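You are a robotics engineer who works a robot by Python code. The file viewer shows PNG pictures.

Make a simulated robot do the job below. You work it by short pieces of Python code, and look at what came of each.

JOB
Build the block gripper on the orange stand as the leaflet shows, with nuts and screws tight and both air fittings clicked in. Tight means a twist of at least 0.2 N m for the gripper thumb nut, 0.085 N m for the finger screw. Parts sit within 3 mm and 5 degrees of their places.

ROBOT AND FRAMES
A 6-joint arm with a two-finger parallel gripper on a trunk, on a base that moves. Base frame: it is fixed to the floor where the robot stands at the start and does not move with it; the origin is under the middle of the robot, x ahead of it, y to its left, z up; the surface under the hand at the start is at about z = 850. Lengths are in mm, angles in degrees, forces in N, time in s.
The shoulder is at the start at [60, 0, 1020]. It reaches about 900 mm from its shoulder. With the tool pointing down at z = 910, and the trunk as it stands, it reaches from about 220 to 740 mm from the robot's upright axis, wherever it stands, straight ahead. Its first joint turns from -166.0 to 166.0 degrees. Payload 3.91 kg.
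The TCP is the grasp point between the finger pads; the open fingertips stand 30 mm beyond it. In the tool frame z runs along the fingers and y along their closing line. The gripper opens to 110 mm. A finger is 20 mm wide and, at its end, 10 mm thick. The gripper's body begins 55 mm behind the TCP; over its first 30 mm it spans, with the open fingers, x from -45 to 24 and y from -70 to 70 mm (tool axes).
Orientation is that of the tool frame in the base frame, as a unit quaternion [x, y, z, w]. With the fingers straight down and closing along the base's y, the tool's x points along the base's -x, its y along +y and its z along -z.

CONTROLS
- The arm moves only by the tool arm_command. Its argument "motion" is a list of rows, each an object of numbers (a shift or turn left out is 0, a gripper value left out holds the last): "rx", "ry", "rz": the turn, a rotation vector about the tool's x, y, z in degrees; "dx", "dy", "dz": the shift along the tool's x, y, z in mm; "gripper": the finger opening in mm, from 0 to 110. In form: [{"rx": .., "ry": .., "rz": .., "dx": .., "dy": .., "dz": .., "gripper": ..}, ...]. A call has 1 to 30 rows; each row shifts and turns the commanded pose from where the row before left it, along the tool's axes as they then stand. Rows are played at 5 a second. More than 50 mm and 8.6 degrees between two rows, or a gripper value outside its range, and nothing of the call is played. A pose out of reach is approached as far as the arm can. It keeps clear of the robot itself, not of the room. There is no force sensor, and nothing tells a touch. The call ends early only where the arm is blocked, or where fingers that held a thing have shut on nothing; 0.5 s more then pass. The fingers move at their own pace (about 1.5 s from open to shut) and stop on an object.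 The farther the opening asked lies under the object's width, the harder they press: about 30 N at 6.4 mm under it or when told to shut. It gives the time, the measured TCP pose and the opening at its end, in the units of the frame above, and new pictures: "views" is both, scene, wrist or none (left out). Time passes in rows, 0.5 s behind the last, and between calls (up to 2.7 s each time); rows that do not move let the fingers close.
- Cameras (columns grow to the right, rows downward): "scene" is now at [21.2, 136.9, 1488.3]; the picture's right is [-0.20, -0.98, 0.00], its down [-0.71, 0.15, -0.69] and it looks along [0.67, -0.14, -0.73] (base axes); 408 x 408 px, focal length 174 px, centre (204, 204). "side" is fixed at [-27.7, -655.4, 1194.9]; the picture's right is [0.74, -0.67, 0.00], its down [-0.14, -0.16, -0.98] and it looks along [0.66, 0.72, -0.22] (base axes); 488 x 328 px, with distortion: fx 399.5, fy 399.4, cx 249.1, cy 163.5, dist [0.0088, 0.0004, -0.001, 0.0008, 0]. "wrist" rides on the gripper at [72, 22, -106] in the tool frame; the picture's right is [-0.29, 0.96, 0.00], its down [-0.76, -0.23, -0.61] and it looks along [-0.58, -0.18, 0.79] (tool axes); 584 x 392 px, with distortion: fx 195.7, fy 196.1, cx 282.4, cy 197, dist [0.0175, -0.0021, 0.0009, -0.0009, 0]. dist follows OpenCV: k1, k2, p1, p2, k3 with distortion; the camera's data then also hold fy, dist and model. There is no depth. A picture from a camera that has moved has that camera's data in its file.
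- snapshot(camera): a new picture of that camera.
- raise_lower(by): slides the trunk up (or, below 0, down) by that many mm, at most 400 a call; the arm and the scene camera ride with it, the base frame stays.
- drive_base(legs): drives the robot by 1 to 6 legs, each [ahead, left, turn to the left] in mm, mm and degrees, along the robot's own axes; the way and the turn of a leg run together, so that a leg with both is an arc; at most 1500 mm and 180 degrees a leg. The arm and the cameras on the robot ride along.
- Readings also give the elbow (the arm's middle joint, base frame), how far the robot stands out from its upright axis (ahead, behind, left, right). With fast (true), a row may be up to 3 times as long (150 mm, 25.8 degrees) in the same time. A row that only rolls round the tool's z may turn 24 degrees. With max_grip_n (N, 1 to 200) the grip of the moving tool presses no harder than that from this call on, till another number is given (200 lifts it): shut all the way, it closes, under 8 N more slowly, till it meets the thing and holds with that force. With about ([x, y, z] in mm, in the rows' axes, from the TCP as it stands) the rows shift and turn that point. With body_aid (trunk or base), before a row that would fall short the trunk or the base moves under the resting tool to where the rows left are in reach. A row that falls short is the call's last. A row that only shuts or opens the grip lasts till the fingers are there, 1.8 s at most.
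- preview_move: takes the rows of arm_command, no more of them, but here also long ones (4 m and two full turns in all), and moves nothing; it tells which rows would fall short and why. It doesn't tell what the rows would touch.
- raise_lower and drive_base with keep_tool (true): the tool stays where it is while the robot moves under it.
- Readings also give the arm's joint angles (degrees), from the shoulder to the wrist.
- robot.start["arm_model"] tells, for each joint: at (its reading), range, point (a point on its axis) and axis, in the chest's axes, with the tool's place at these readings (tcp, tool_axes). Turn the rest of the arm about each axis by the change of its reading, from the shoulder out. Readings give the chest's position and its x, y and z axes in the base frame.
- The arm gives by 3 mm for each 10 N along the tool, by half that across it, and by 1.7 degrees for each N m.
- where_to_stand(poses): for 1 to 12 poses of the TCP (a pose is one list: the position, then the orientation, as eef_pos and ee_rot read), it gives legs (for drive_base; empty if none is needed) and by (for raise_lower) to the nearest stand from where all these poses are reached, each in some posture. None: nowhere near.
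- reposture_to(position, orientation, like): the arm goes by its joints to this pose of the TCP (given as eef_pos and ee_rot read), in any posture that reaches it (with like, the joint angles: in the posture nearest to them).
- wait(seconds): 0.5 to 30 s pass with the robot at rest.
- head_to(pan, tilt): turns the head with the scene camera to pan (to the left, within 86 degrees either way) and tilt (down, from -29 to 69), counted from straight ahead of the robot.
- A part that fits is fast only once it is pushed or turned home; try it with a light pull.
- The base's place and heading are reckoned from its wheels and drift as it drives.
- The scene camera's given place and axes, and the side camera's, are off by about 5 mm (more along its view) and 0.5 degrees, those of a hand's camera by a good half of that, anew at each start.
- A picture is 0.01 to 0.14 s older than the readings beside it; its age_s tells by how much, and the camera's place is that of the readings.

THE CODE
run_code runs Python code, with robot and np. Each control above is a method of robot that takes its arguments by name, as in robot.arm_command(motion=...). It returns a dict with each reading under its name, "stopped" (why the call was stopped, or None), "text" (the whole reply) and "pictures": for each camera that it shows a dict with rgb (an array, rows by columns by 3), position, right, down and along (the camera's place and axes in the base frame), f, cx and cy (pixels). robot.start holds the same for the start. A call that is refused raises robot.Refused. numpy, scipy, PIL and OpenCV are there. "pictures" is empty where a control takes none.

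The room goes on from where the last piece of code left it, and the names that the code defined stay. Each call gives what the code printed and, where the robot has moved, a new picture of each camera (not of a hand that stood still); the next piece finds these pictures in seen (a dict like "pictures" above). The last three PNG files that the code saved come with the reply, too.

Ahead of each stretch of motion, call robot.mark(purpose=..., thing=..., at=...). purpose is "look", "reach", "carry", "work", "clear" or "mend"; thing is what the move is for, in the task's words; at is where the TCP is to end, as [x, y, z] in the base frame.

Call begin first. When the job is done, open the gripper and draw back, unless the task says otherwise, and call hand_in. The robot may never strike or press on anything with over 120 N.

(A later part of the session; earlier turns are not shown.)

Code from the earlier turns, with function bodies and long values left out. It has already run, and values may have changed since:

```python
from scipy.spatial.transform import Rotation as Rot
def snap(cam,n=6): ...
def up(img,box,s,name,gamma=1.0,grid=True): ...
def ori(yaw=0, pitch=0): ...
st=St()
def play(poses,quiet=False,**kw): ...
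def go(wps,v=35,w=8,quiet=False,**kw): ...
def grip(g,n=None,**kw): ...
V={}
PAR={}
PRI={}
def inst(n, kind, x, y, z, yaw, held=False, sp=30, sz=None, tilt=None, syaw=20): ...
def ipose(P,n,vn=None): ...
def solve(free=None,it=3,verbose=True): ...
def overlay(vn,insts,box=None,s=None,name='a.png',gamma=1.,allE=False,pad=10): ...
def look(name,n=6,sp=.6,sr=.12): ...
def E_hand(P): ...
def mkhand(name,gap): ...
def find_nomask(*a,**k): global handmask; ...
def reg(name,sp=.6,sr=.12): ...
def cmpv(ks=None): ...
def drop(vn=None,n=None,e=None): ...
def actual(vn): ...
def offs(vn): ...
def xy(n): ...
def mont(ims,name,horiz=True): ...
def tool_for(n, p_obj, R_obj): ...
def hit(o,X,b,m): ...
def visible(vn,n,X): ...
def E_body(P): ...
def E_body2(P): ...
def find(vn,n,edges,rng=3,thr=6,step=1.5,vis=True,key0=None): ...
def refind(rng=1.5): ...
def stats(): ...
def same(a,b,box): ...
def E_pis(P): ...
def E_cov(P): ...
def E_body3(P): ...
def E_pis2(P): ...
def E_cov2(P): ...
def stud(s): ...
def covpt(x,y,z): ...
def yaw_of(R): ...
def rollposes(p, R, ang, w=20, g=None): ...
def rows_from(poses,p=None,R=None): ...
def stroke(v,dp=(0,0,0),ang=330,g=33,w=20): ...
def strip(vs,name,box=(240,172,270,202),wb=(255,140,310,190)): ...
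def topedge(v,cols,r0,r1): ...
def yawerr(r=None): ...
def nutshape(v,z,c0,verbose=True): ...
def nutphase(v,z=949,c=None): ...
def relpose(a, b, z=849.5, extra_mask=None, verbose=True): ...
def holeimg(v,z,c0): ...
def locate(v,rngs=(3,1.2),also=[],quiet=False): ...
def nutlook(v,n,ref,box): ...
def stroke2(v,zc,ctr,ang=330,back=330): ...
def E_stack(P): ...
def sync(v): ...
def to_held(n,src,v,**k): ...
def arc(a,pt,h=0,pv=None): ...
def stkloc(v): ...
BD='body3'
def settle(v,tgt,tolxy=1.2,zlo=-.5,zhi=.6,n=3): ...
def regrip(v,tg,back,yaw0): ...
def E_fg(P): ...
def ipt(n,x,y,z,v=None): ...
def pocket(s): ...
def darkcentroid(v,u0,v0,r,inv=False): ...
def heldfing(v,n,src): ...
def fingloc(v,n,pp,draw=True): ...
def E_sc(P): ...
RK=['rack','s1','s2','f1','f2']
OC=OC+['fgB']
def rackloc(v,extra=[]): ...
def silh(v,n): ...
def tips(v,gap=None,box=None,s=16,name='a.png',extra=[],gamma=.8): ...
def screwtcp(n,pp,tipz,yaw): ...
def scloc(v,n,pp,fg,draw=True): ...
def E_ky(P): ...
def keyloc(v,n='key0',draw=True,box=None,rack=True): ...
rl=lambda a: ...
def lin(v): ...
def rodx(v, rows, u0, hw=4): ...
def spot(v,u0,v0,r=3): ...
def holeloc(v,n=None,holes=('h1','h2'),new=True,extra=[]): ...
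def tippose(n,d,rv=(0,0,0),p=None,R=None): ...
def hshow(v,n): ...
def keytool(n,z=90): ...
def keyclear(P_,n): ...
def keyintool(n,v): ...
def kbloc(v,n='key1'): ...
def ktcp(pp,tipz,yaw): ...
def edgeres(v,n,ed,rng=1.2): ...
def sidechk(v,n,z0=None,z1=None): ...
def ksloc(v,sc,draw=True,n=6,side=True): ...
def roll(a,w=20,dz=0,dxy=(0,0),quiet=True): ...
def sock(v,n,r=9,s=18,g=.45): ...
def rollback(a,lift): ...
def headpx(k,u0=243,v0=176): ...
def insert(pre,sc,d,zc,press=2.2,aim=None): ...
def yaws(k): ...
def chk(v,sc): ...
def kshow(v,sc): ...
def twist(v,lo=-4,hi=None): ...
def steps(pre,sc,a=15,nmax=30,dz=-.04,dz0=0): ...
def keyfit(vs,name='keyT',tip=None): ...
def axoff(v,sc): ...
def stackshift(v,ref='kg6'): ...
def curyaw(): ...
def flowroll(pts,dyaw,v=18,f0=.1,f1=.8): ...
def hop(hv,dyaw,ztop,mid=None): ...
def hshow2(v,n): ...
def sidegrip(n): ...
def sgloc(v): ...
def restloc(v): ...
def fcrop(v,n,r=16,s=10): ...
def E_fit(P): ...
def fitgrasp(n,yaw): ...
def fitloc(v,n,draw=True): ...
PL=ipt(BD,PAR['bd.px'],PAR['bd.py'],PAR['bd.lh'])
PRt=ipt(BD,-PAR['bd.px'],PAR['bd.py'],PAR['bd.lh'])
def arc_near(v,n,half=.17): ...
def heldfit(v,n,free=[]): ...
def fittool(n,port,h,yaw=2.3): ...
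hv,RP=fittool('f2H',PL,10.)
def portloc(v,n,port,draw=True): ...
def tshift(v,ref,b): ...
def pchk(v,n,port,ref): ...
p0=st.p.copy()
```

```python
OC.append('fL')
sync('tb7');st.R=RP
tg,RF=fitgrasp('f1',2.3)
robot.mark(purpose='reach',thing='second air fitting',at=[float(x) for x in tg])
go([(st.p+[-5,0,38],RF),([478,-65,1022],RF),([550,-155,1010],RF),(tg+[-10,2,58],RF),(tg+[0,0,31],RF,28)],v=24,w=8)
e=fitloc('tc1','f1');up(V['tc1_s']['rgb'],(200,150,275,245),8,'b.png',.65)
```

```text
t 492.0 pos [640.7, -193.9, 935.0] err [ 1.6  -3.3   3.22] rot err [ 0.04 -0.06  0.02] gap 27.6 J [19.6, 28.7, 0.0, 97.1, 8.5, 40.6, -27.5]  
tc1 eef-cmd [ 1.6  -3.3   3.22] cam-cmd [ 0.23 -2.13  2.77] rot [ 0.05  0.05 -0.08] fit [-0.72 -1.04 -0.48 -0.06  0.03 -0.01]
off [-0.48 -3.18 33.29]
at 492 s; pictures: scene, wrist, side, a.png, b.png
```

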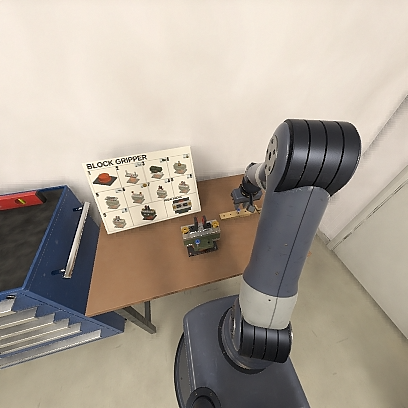

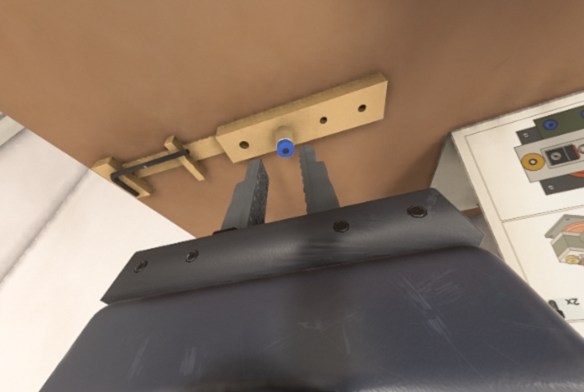

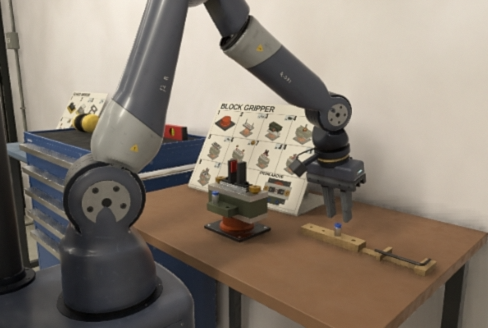

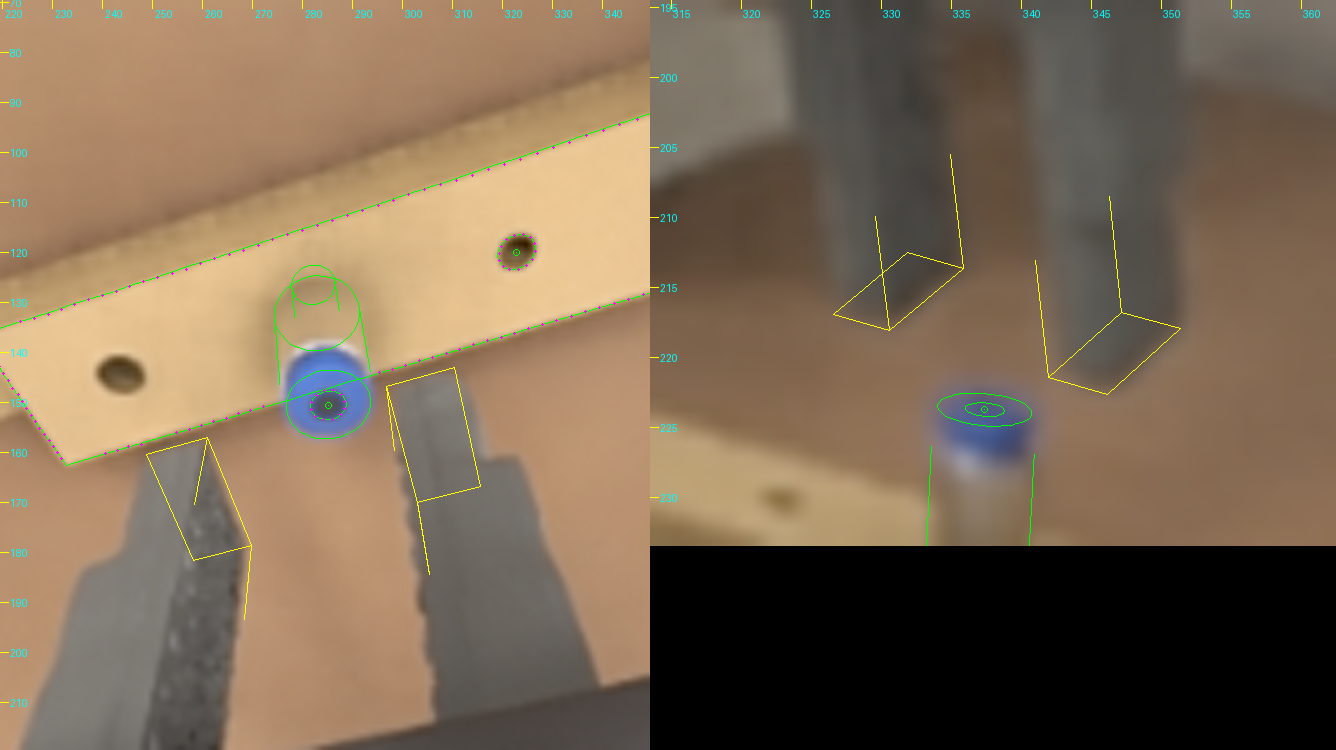

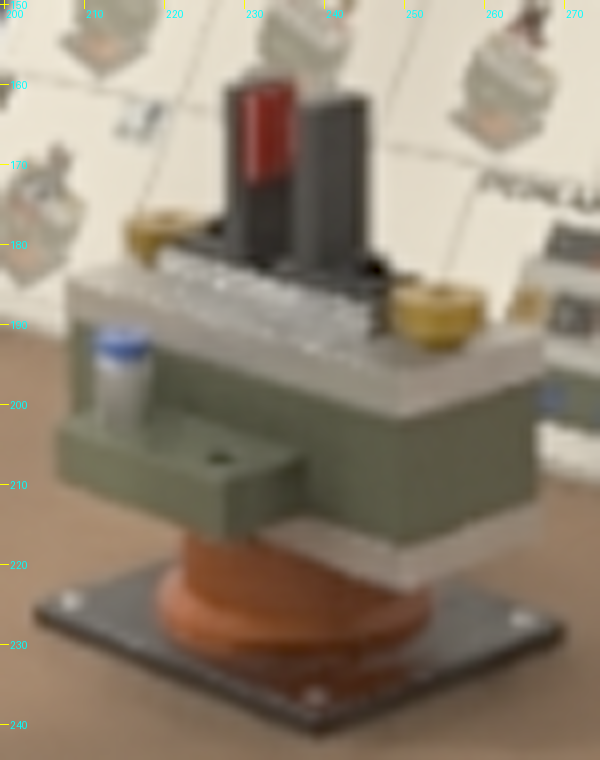

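```python
q=st.p-e*[.8,.8,1]
go([([q[0],q[1],st.p[2]-12],st.R),(q,st.R,23)],v=9)
e=fitloc('tc2','f1');et=RF.inv().apply(e);print(et)
if abs(et[1])<1.1 and abs(et[0])<2.5 and abs(e[2])<2.5:
    grip(0);assert 11<st.last['finger_gap']<17
    to_held('f1H','f1','tc2',sp=.6,sz=.6,tilt=1.,syaw=.01);print(ipose(PAR,'f1H')[0]);PAR['f1H.y']=0;PRI['f1H.y']=(0,.3)
    robot.mark(purpose='carry',thing='second air fitting',at=[float(PRt[0]-7.8),float(PRt[1]),float(PRt[2]+36)])
    go([(st.p+[0,0,36],st.R)],v=9);RK.remove('f1')
    fitloc('tc4','f1H',False);heldfit('tc4','f1H')
```

```text
t 493.4 pos [641.1, -188.6, 898.0] err [ 1.62 -0.54 -0.49] rot err [ 0.04 -0.06  0.02] gap 24.6 J [18.9, 32.5, 0.0, 99.1, 9.3, 34.8, -28.1]  
tc2 eef-cmd [ 1.62 -0.54 -0.49] cam-cmd [ 0.45 -0.8   0.54] rot [-0.12  0.1  -0.18] fit [-1.42  0.03 -0.25  0.03  0.02  0.01]
off [-0.58  1.77 -2.  ]
[1.01 1.79 1.8 ]
at 493 s; pictures: scene, wrist, side, a.png
```

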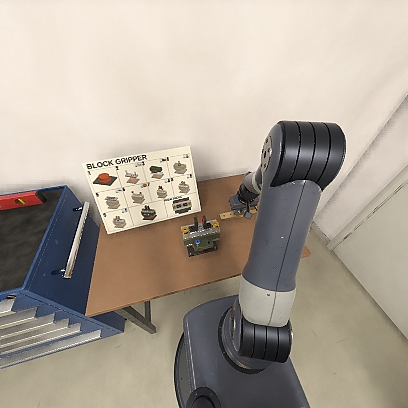

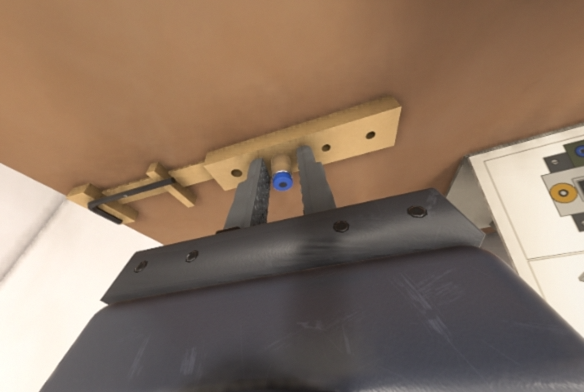

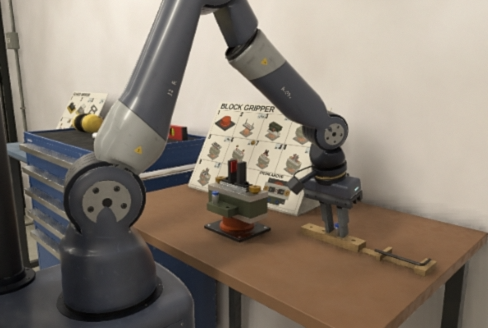

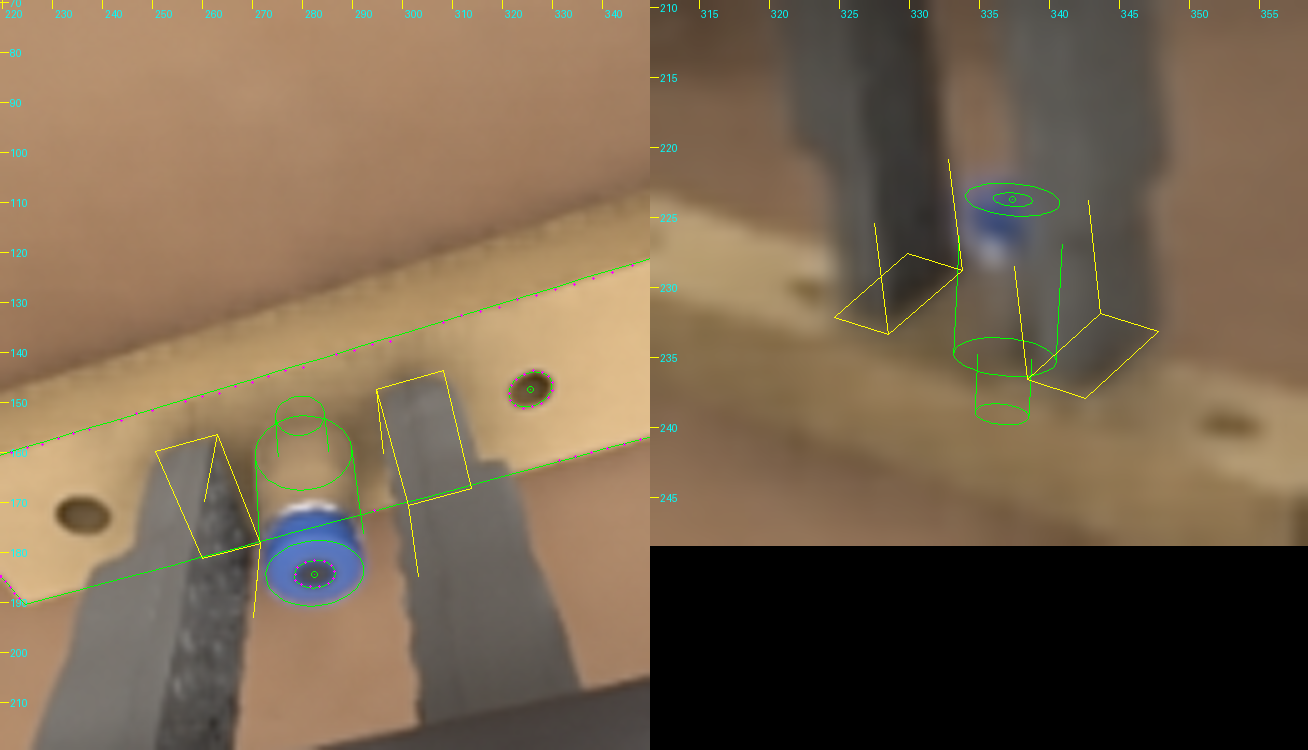

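```python
play([(st.p-e*.65,st.R,19)],quiet=True)
e=fitloc('tc3','f1');print(RF.inv().apply(e))
grip(0);assert 11<st.last['finger_gap']<17
to_held('f1H','f1','tc3',sp=.6,sz=.6,tilt=1.,syaw=.01);print(ipose(PAR,'f1H')[0]);PAR['f1H.y']=0;PRI['f1H.y']=(0,.3)
robot.mark(purpose='carry',thing='second air fitting',at=[float(PRt[0]-7.8),float(PRt[1]),float(PRt[2]+36)])
go([(st.p+[0,0,36],st.R)],v=9);RK.remove('f1')
fitloc('tc4','f1H',False);heldfit('tc4','f1H')
```

```text
tc3 eef-cmd [ 0.34 -0.79  1.11] cam-cmd [-1.19 -2.08  1.59] rot [-0.15 -0.39 -0.12] fit [-0.33  0.47 -0.9   0.04 -0.   -0.01]
off [-0.76 -0.22 -0.3 ]
[ 0.82 -0.19  0.09]
t 494.7 pos [639.9, -189.7, 900.5] err [ 0.04 -0.49  0.71] rot err [-0.16 -0.29 -0.13] gap 13.5 J [19.2, 32.2, 0.0, 99.3, 9.6, 34.4, -28.5]  
[  5.47   0.23 -12.27]
t 496.3 pos [641.6, -190.2, 937.7] err [ 1.74 -0.99  1.91] rot err [-0.16 -0.29 -0.13] gap 13.5 J [19.1, 28.1, 0.0, 97.4, 8.3, 40.3, -26.9]  
tc4 eef-cmd [ 1.74 -0.99  1.91] cam-cmd [ 0.03 -0.05  1.69] rot [-0.15 -0.33 -0.1 ] fit [-0.73 -0.8  -0.35 -0.03  0.02 -0.02]
off [ 0.07  0.54 36.35]
{'ft.R': (6.92, 0.08), 'ft.r': (2.89, 0.04), 'ft.b': (7.59, 0.22), 'ft.H': (25.3, 0.3), 'ft.s': (4.0, 0.21), 'ft.L': (9.3, 0.52), 'f1H.x': (5.88, 0.27), 'f1H.y': (-0.13, 0.18), 'f1H.yaw': (0.0, 0.01), 'f1H.z': (-12.21, 0.39), 'f1H.ta': (-0.44, 0.51), 'f1H.tb': (-0.19, 0.51)}
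at 496 s; pictures: scene, wrist, side, a.png
```

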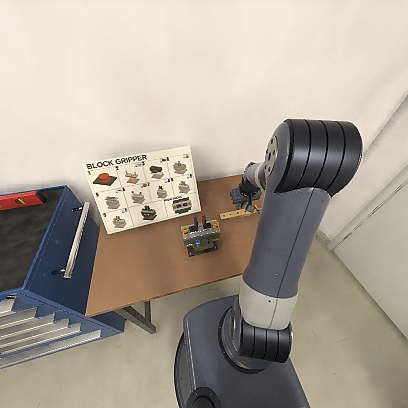

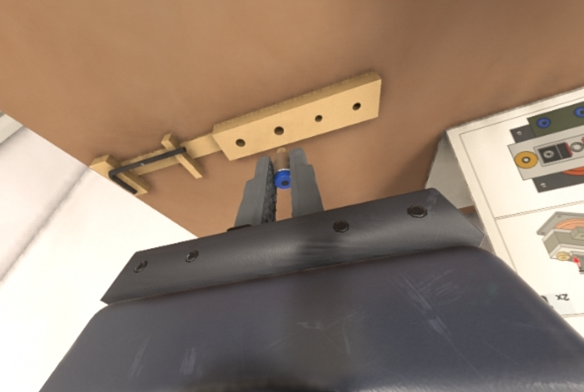

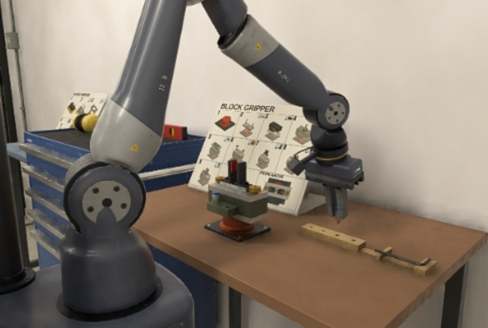

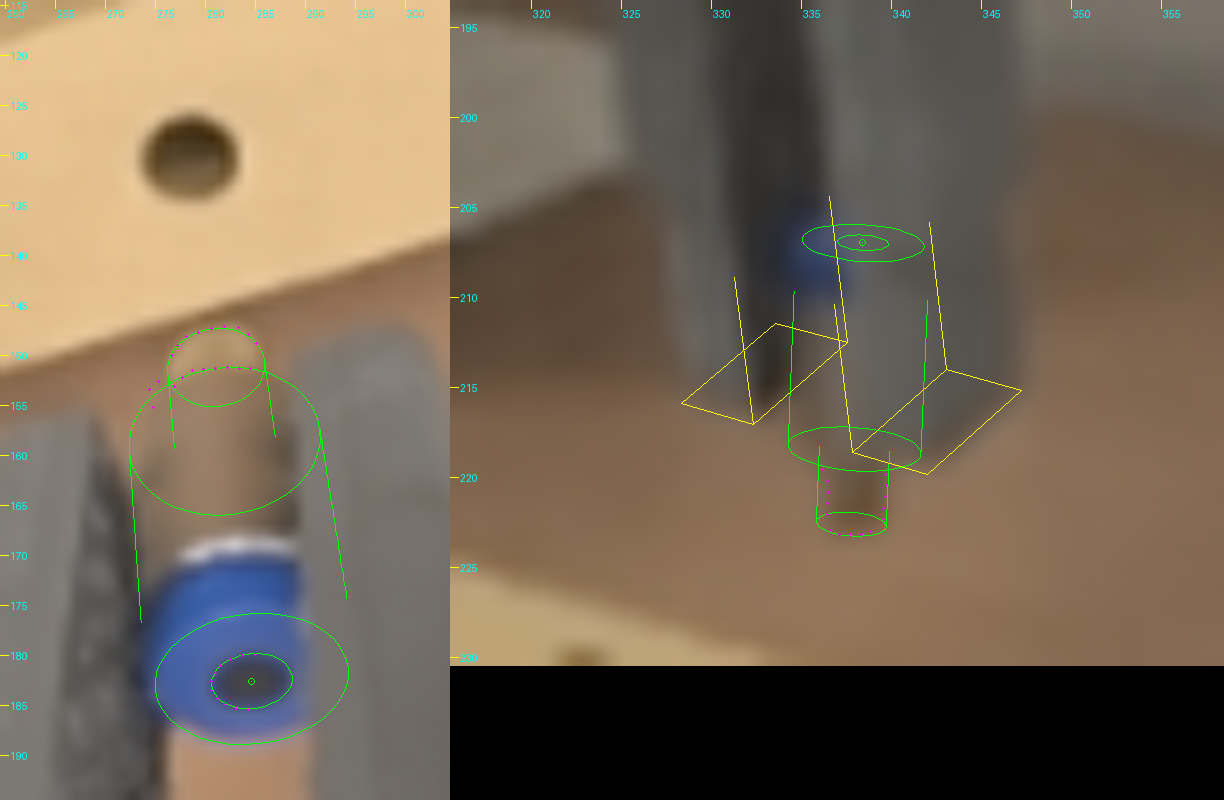

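```python
sync('tc4')
hv,RP=fittool('f1H',PRt,7.);hv=hv+[.3,-1.8,2.2]
go([([622,-182,975],RF),([545,-140,1018],RF),([480,-75,1024],RP),(hv+[-5,-10,28],RP),(hv+[-1,0,10],RP),(hv,RP)],v=22,w=8)
AIM=np.array([.6,-.2])
d=portloc('td1','f1H',PRt);e=AIM-d[:2]
if np.linalg.norm(e)>.9 and d[2]>3.5:
    play([(st.p+[*(e*.75),2.8-d[2]],st.R,None)],quiet=True);d=portloc('td2','f1H',PRt);e=AIM-d[:2]
if np.linalg.norm(e)<1.1:
    p0=st.p+[*(e*.6),0]
    play([(p0+[0,0,-1.5],st.R,None),(p0+[0,0,-d[2]/2-2],st.R,None),(p0+[0,0,-d[2]-3.5],st.R,None)],quiet=True)
    d=portloc('td3','f1H',PRt)
```

```text
t 500.0 pos [482.8, -14.4, 976.1] err [-0.42  1.    2.55] rot err [-0.02  0.14 -0.07] gap 13.5 J [-11.1, -1.2, 0.0, 124.3, -3.2, 42.0, 11.2]  
td1 tip-port [-0.82  0.37 11.59] axis [0.03 0.08] offs [-1.1   2.25  2.4 ] read [-0.42  1.    2.55] gap 13.5 stack [0.12 0.  ]
td2 tip-port [ 2.11 -0.1   1.7 ] axis [0.05 0.13] offs [0.78 2.25 1.3 ] read [2.82 2.23 0.74] gap 13.5 stack [0.25 0.  ]
at 501 s; pictures: scene, wrist, side, a.png
```

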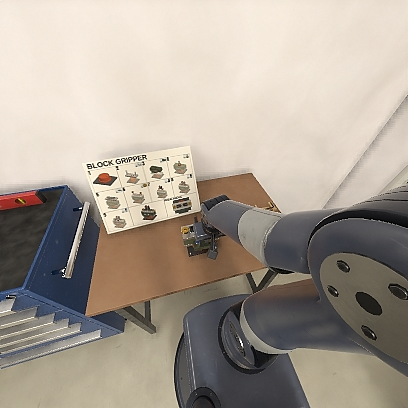

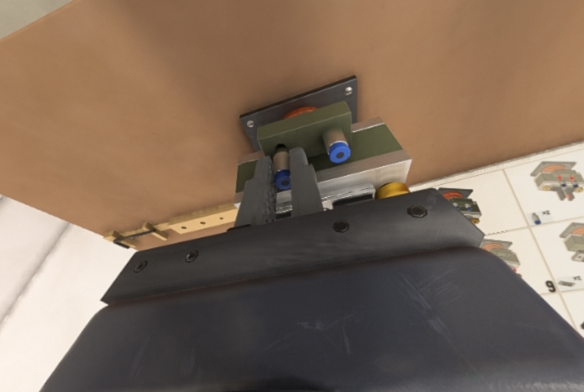

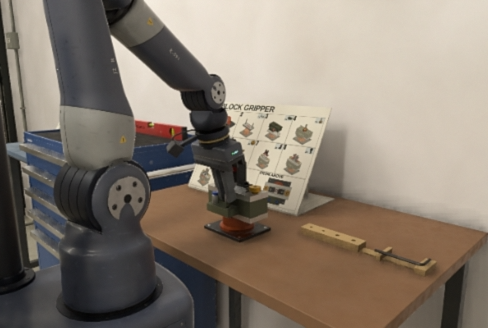

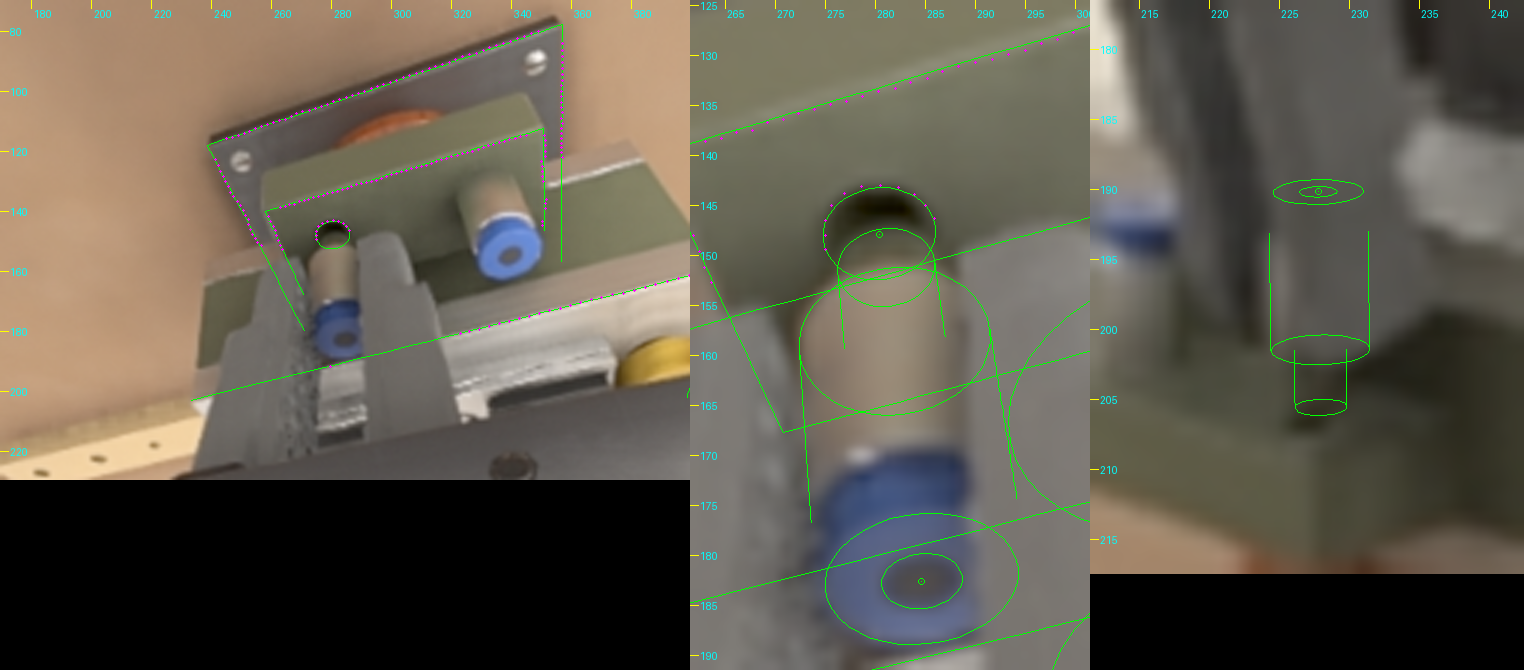

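```python
p0=st.p+[-1.25,0,0]
play([(p0,st.R,None),(p0+[0,0,-2.5],st.R,None),(p0+[0,0,-5],st.R,None)],quiet=True)
d=portloc('td3','f1H',PRt)
if d[2]<-1.8:
    robot.mark(purpose='work',thing='second air fitting, press until it clicks',at=[483.5,-13.7,955.])
    p0=st.p.copy();D=d[2]+11.8
    play([(p0+[0,0,-D*k],st.R,None) for k in(.35,.7,1)],quiet=True)
    d=pchk('td4','f1H',PRt,'td1')
```

```text
td3 tip-port [ 0.71 -1.3  -4.46] axis [-0.01 -0.15] offs [0.6  0.84 0.13] read [ 1.37  1.83 -0.46] gap 13.5 stack [0.25 0.  ]
td4 tip-port [ 0.78 -0.76 -9.72] axis [-0.12 -0.  ] offs [0.58 1.46 2.2 ] read [1.87 0.33 0.88] gap 13.5 stack [0.25 0.  ]
   nut px [ 0.  -0.1] cap in hand px [0. 0.]
at 503 s; pictures: scene, wrist, side, a.png
```

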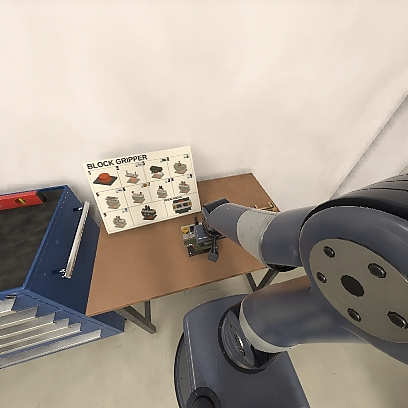

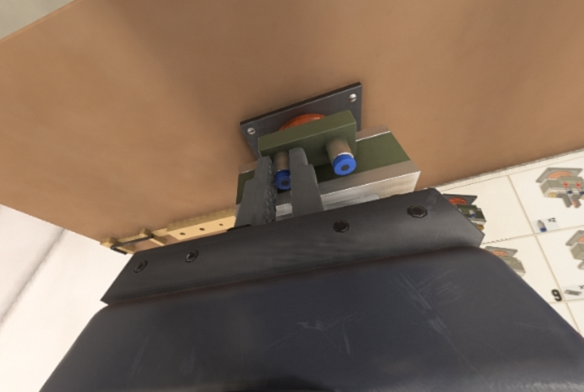

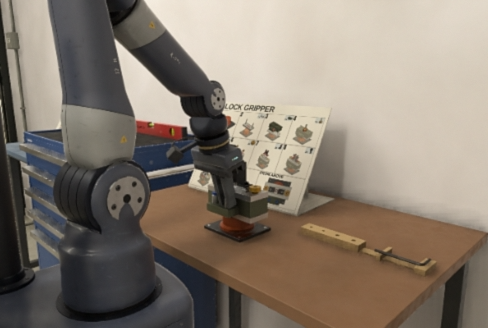

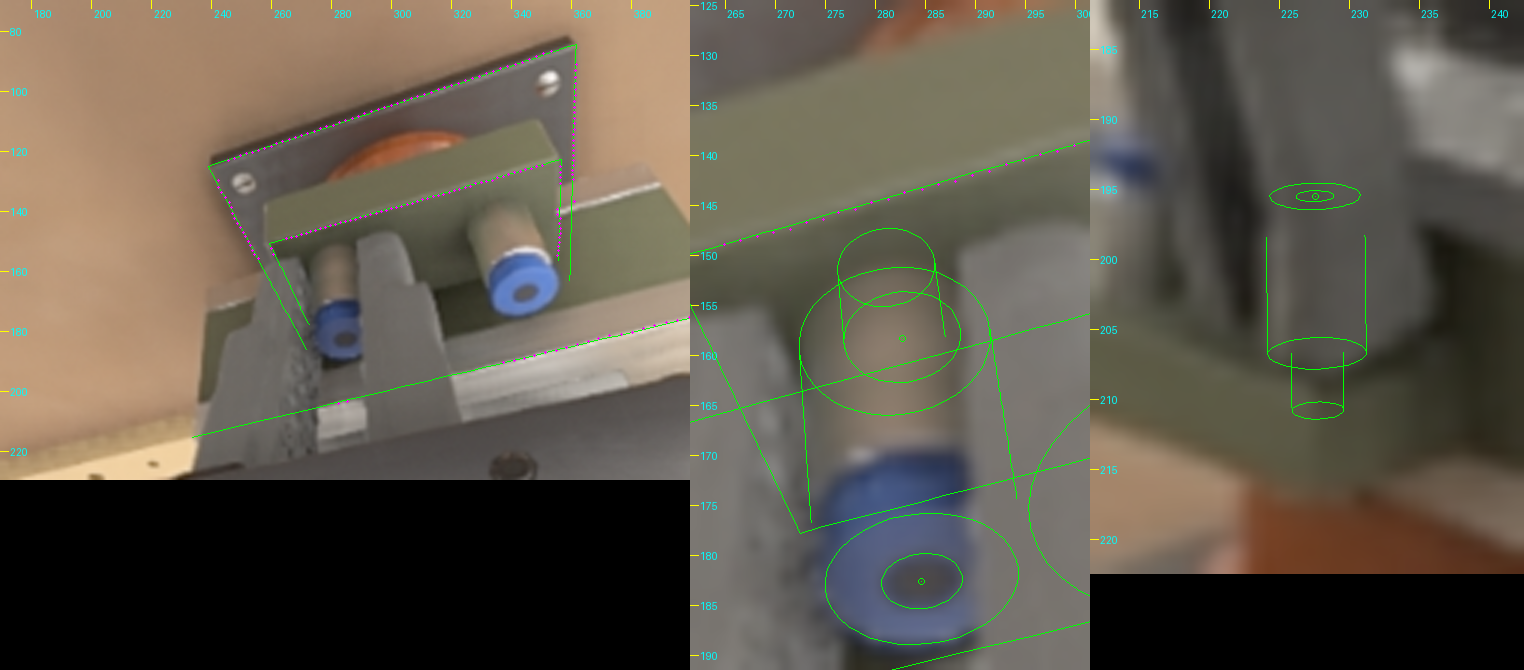

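```python
p0=st.p.copy()
play([(p0+[.1,0,-1.8],st.R,None),(p0+[.25,0,-3.5],st.R,None)],quiet=True)
d=pchk('td5','f1H',PRt,'td1');print('ledge px',tshift('td5','td4',(318,125,362,172)))
assert abs(stackshift('td5','td4')[0]).max()<.4
robot.mark(purpose='work',thing='second air fitting, light pull to check it',at=[483.5,-13.7,958.])
p0=st.p.copy()
play([(p0+[-.1,0,3],st.R,None),(p0+[-.25,0,6],st.R,None),(p0+[-.25,0,8],st.R,None)],quiet=True)
d=pchk('td6','f1H',PRt,'td1');print('ledge px',tshift('td6','td5',(318,125,362,172)))
```

```text
td5 tip-port [ 0.87 -0.8  -9.79] axis [-0.32 -0.06] offs [0.26 1.4  5.59] read [1.42 0.33 4.28] gap 13.5 stack [0.25 0.  ]
   nut px [0. 0.] cap in hand px [0. 0.]
ledge px [ 0.  -0.1]
td6 tip-port [ 0.99 -0.78 -9.76] axis [0.1  0.09] offs [ 0.95  1.54 -2.31] read [ 2.17  0.13 -3.32] gap 13.5 stack [ 0.38 -0.12]
   nut px [ 0.1 -0.1] cap in hand px [0. 0.]
ledge px [-0.1 -0.3]
at 505 s; pictures: scene, wrist, side, a.png
```

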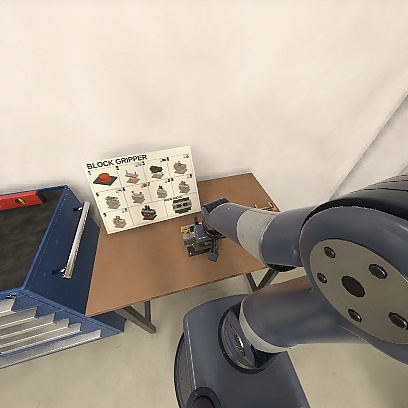

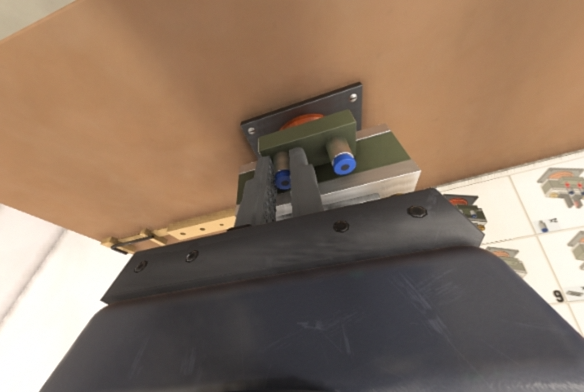

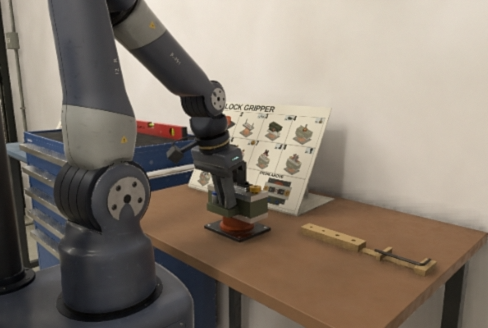

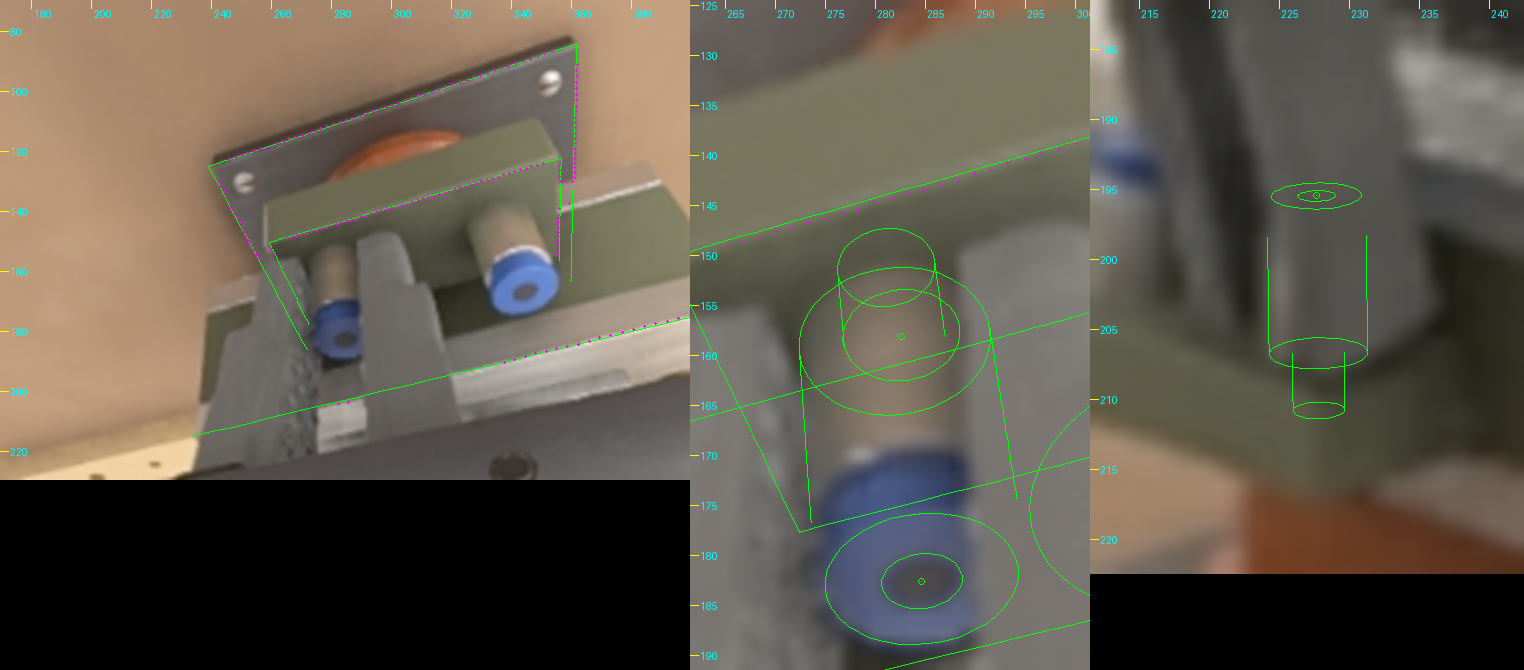

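```python
robot.mark(purpose='clear',thing='second air fitting',at=[478.,-14.,1110.])
play([(st.p,st.R,25)],quiet=True)
d=portloc('td7','f1H',PRt,False);print('spring-back',actual('td7')[0]-actual('td6')[0],Rot.from_matrix(actual('td7')[1]@actual('td6')[1].T).as_rotvec(degrees=True))
inst('fR','fit',*(PRt+[0,0,PAR['ft.H']]),0,sp=1,sz=2,syaw=.01)
mont([overlay('td7',['fR','fL'],box=[250,115,365,195],s=7,name=None,allE=True,gamma=.6),overlay('td7_s',['fR','fL'],s=12,name=None,allE=True,gamma=.7,pad=12)],'b.png')
```

```text
td7 tip-port [ 1.83 -1.64 -7.6 ] axis [0.3  0.18] offs [ 1.96  0.77 -0.12] read [ 1.87 -0.57 -0.12] gap 24.4 stack [ 0.38 -0.12]
spring-back [ 1.01 -0.77  2.19] [-0.09  0.21 -0.15]
at 505 s; pictures: scene, wrist, side, b.png
```

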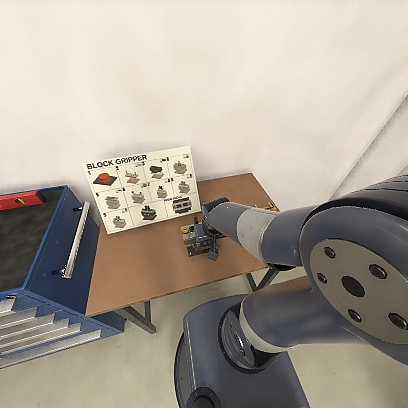

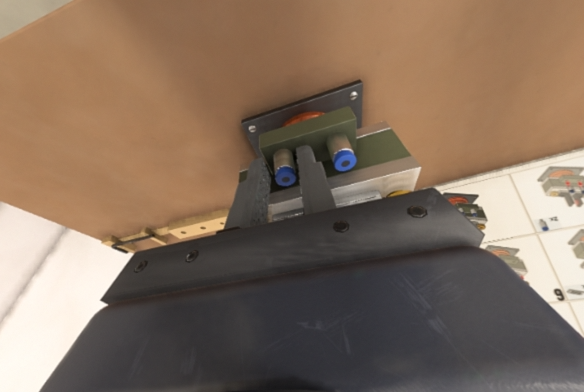

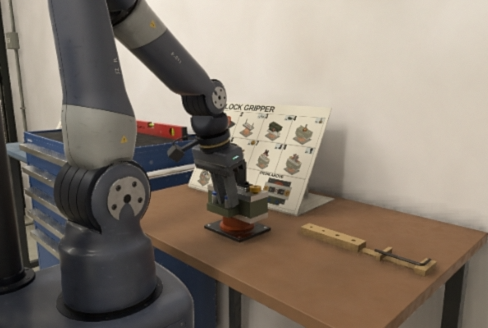

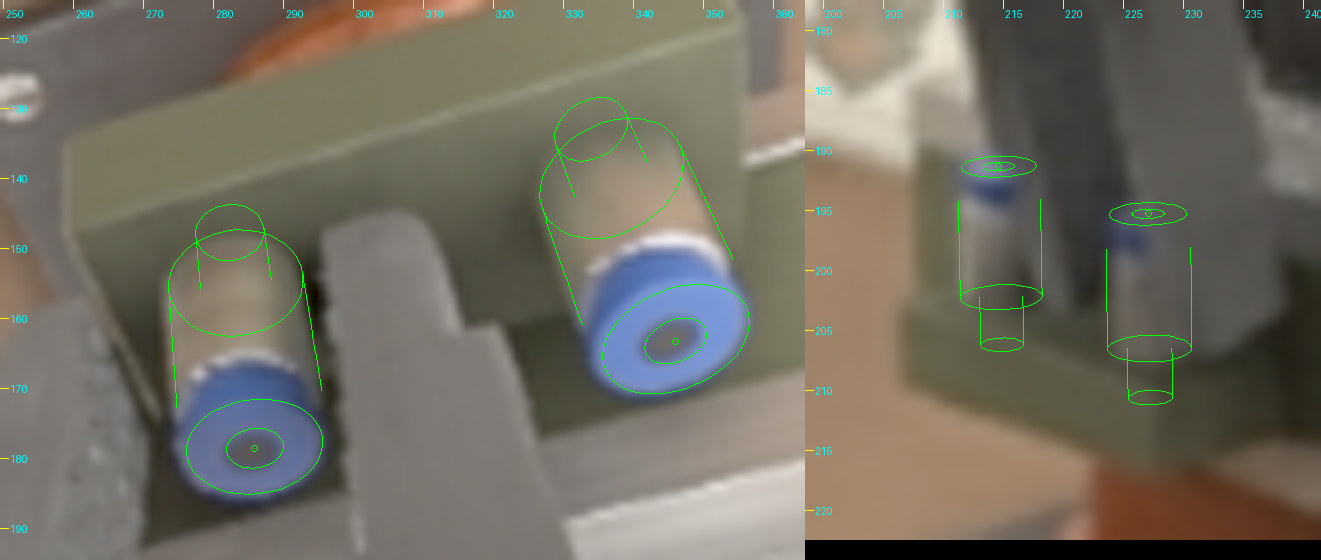

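```python
go([(st.p+[-6,0,40],st.R),([478,-14,1110],ori(2.3,12),60)],v=22,w=8)
look('fin',10);V['fin']['occ']=OC+['fR'];locate('fin')
for rng in(1.5,1):
    for n in('fL','fR'):
        for v in('fin','td7'): find(v,n,['in'],rng,vis=False)
        find('fin_s',n,[('bl',.3,.9),('br',.3,.9)],1,vis=False)
    solve(['fL.','fR.'],verbose=False)
print(ipt('fL',0,0,-25.3)-PL,ipt('fR',0,0,-25.3)-PRt,stackshift('fin','kc1')[0],tshift('fin_s','sb9_s',(372,243,436,270)))
mont([up(V['fin']['rgb'],(225,60,365,190),6,None,.7),up(V['fin_s']['rgb'],(198,148,275,245),8,None,.65)],'a.png')
c=snap('scene',4);mont([up(robot.start['pictures']['scene']['rgb'],(0,120,330,330),2,None,1,False),up(c['rgb'],(0,120,330,330),2,None,1,False)],'b.png')
mont([up(robot.start['pictures']['side']['rgb'] if 'side' in robot.start['pictures'] else V['plate1_s']['rgb'],(0,60,488,328),2,None,.8,False),up(V['fin_s']['rgb'],(0,60,488,328),2,None,.8,False)],'c.png',False)
```

```text
t 507.6 pos [477.4, -13.3, 1110.2] err [-0.6  0.7  0.2] rot err [ 0.22  0.41 -0.09] gap 61.0 J [-11.2, -10.8, 0.0, 106.0, -1.7, 73.3, 9.4]  
fin eef-cmd [-0.6  0.7  0.2] cam-cmd [-1.27  0.66  0.54] rot [ 0.21  0.23 -0.07] fit [-0.03  1.14 -0.21  0.12  0.   -0.03]
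[-0.35 -0.65  0.11] [ 0.74 -0.71 -0.29] [0.38 0.  ] [-0.2 -0.1]
at 508 s; pictures: scene, wrist, side, a.png, b.png, c.png
```

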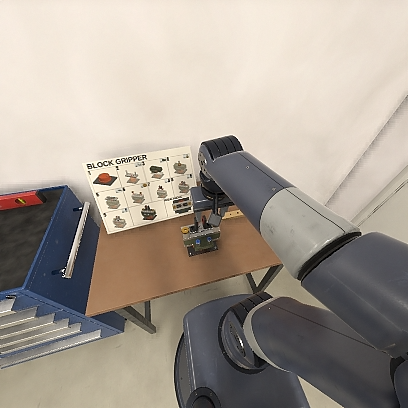

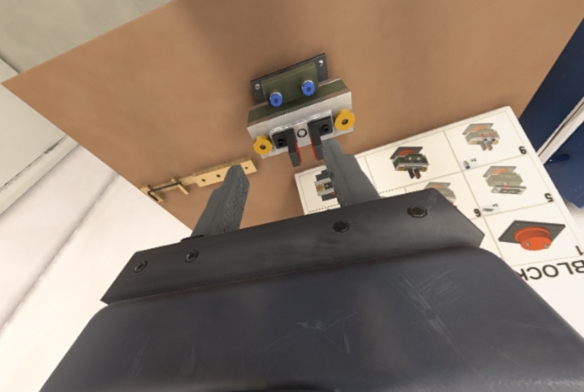

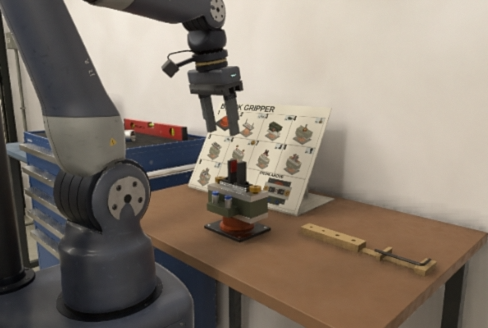

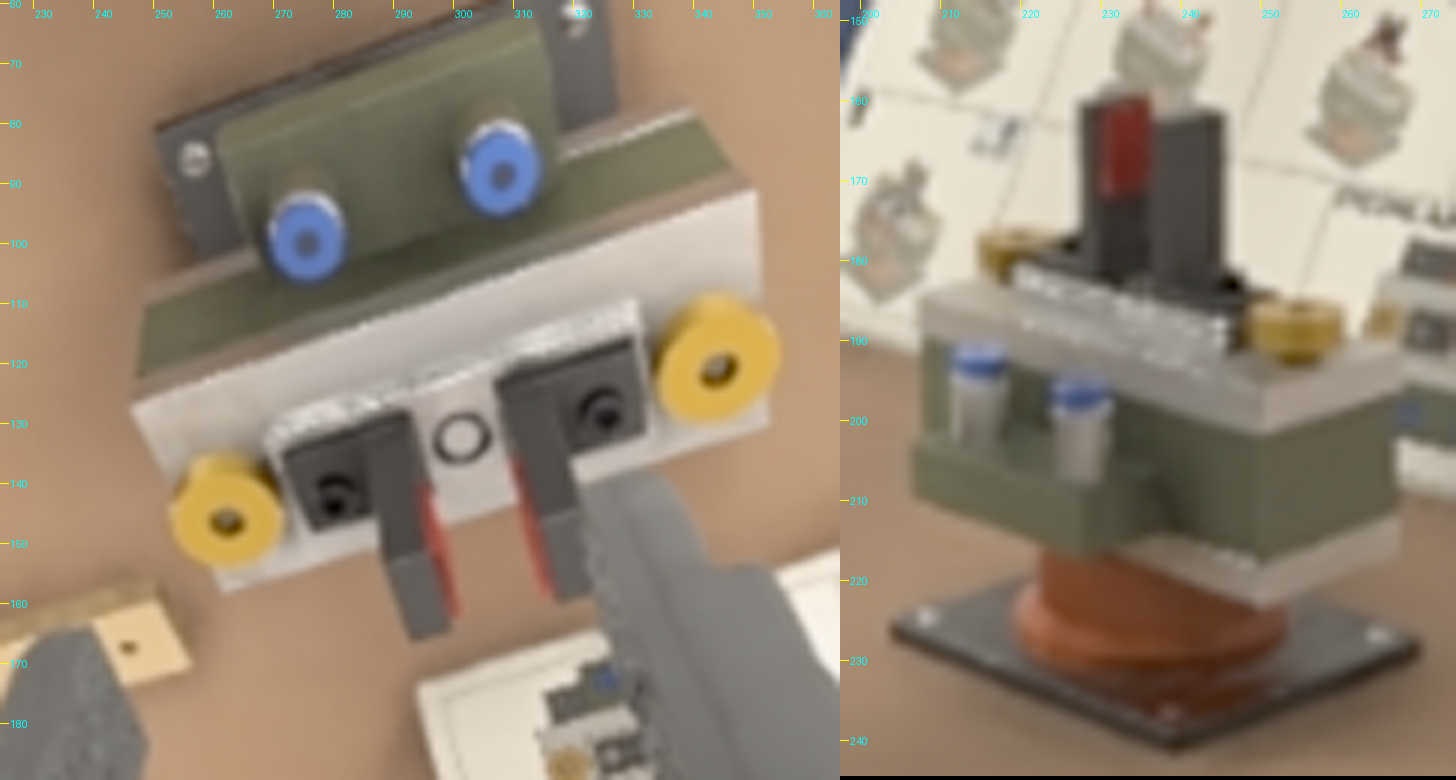

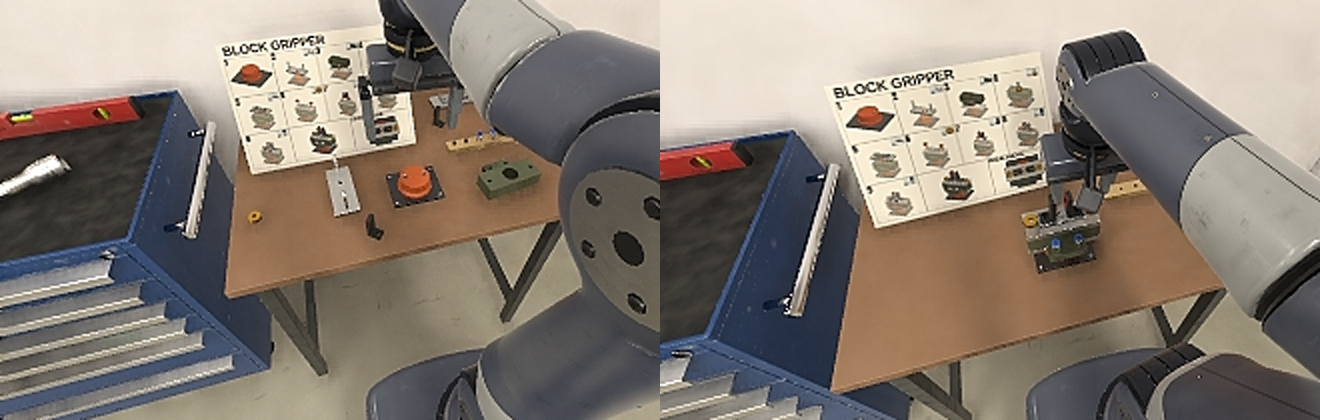

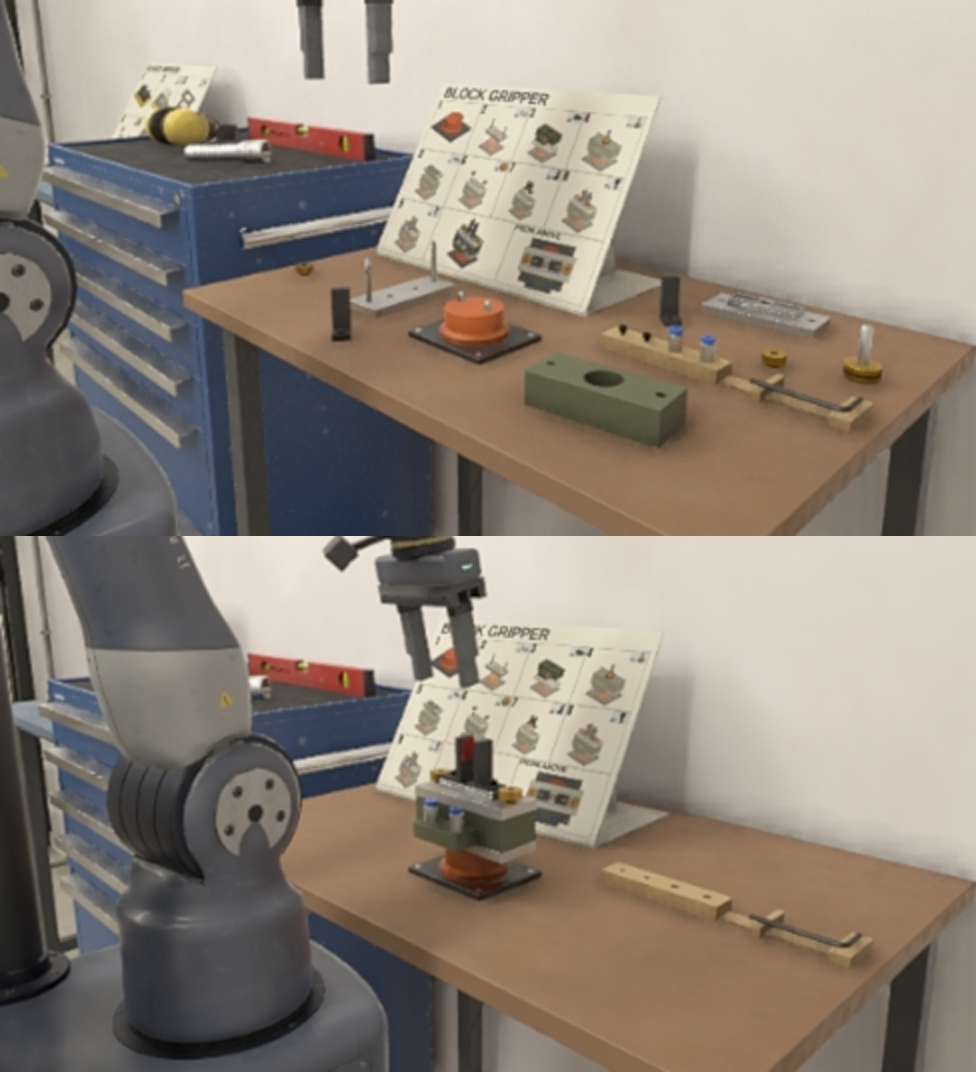

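Request:
hand_in()

```text
Handed in.
```

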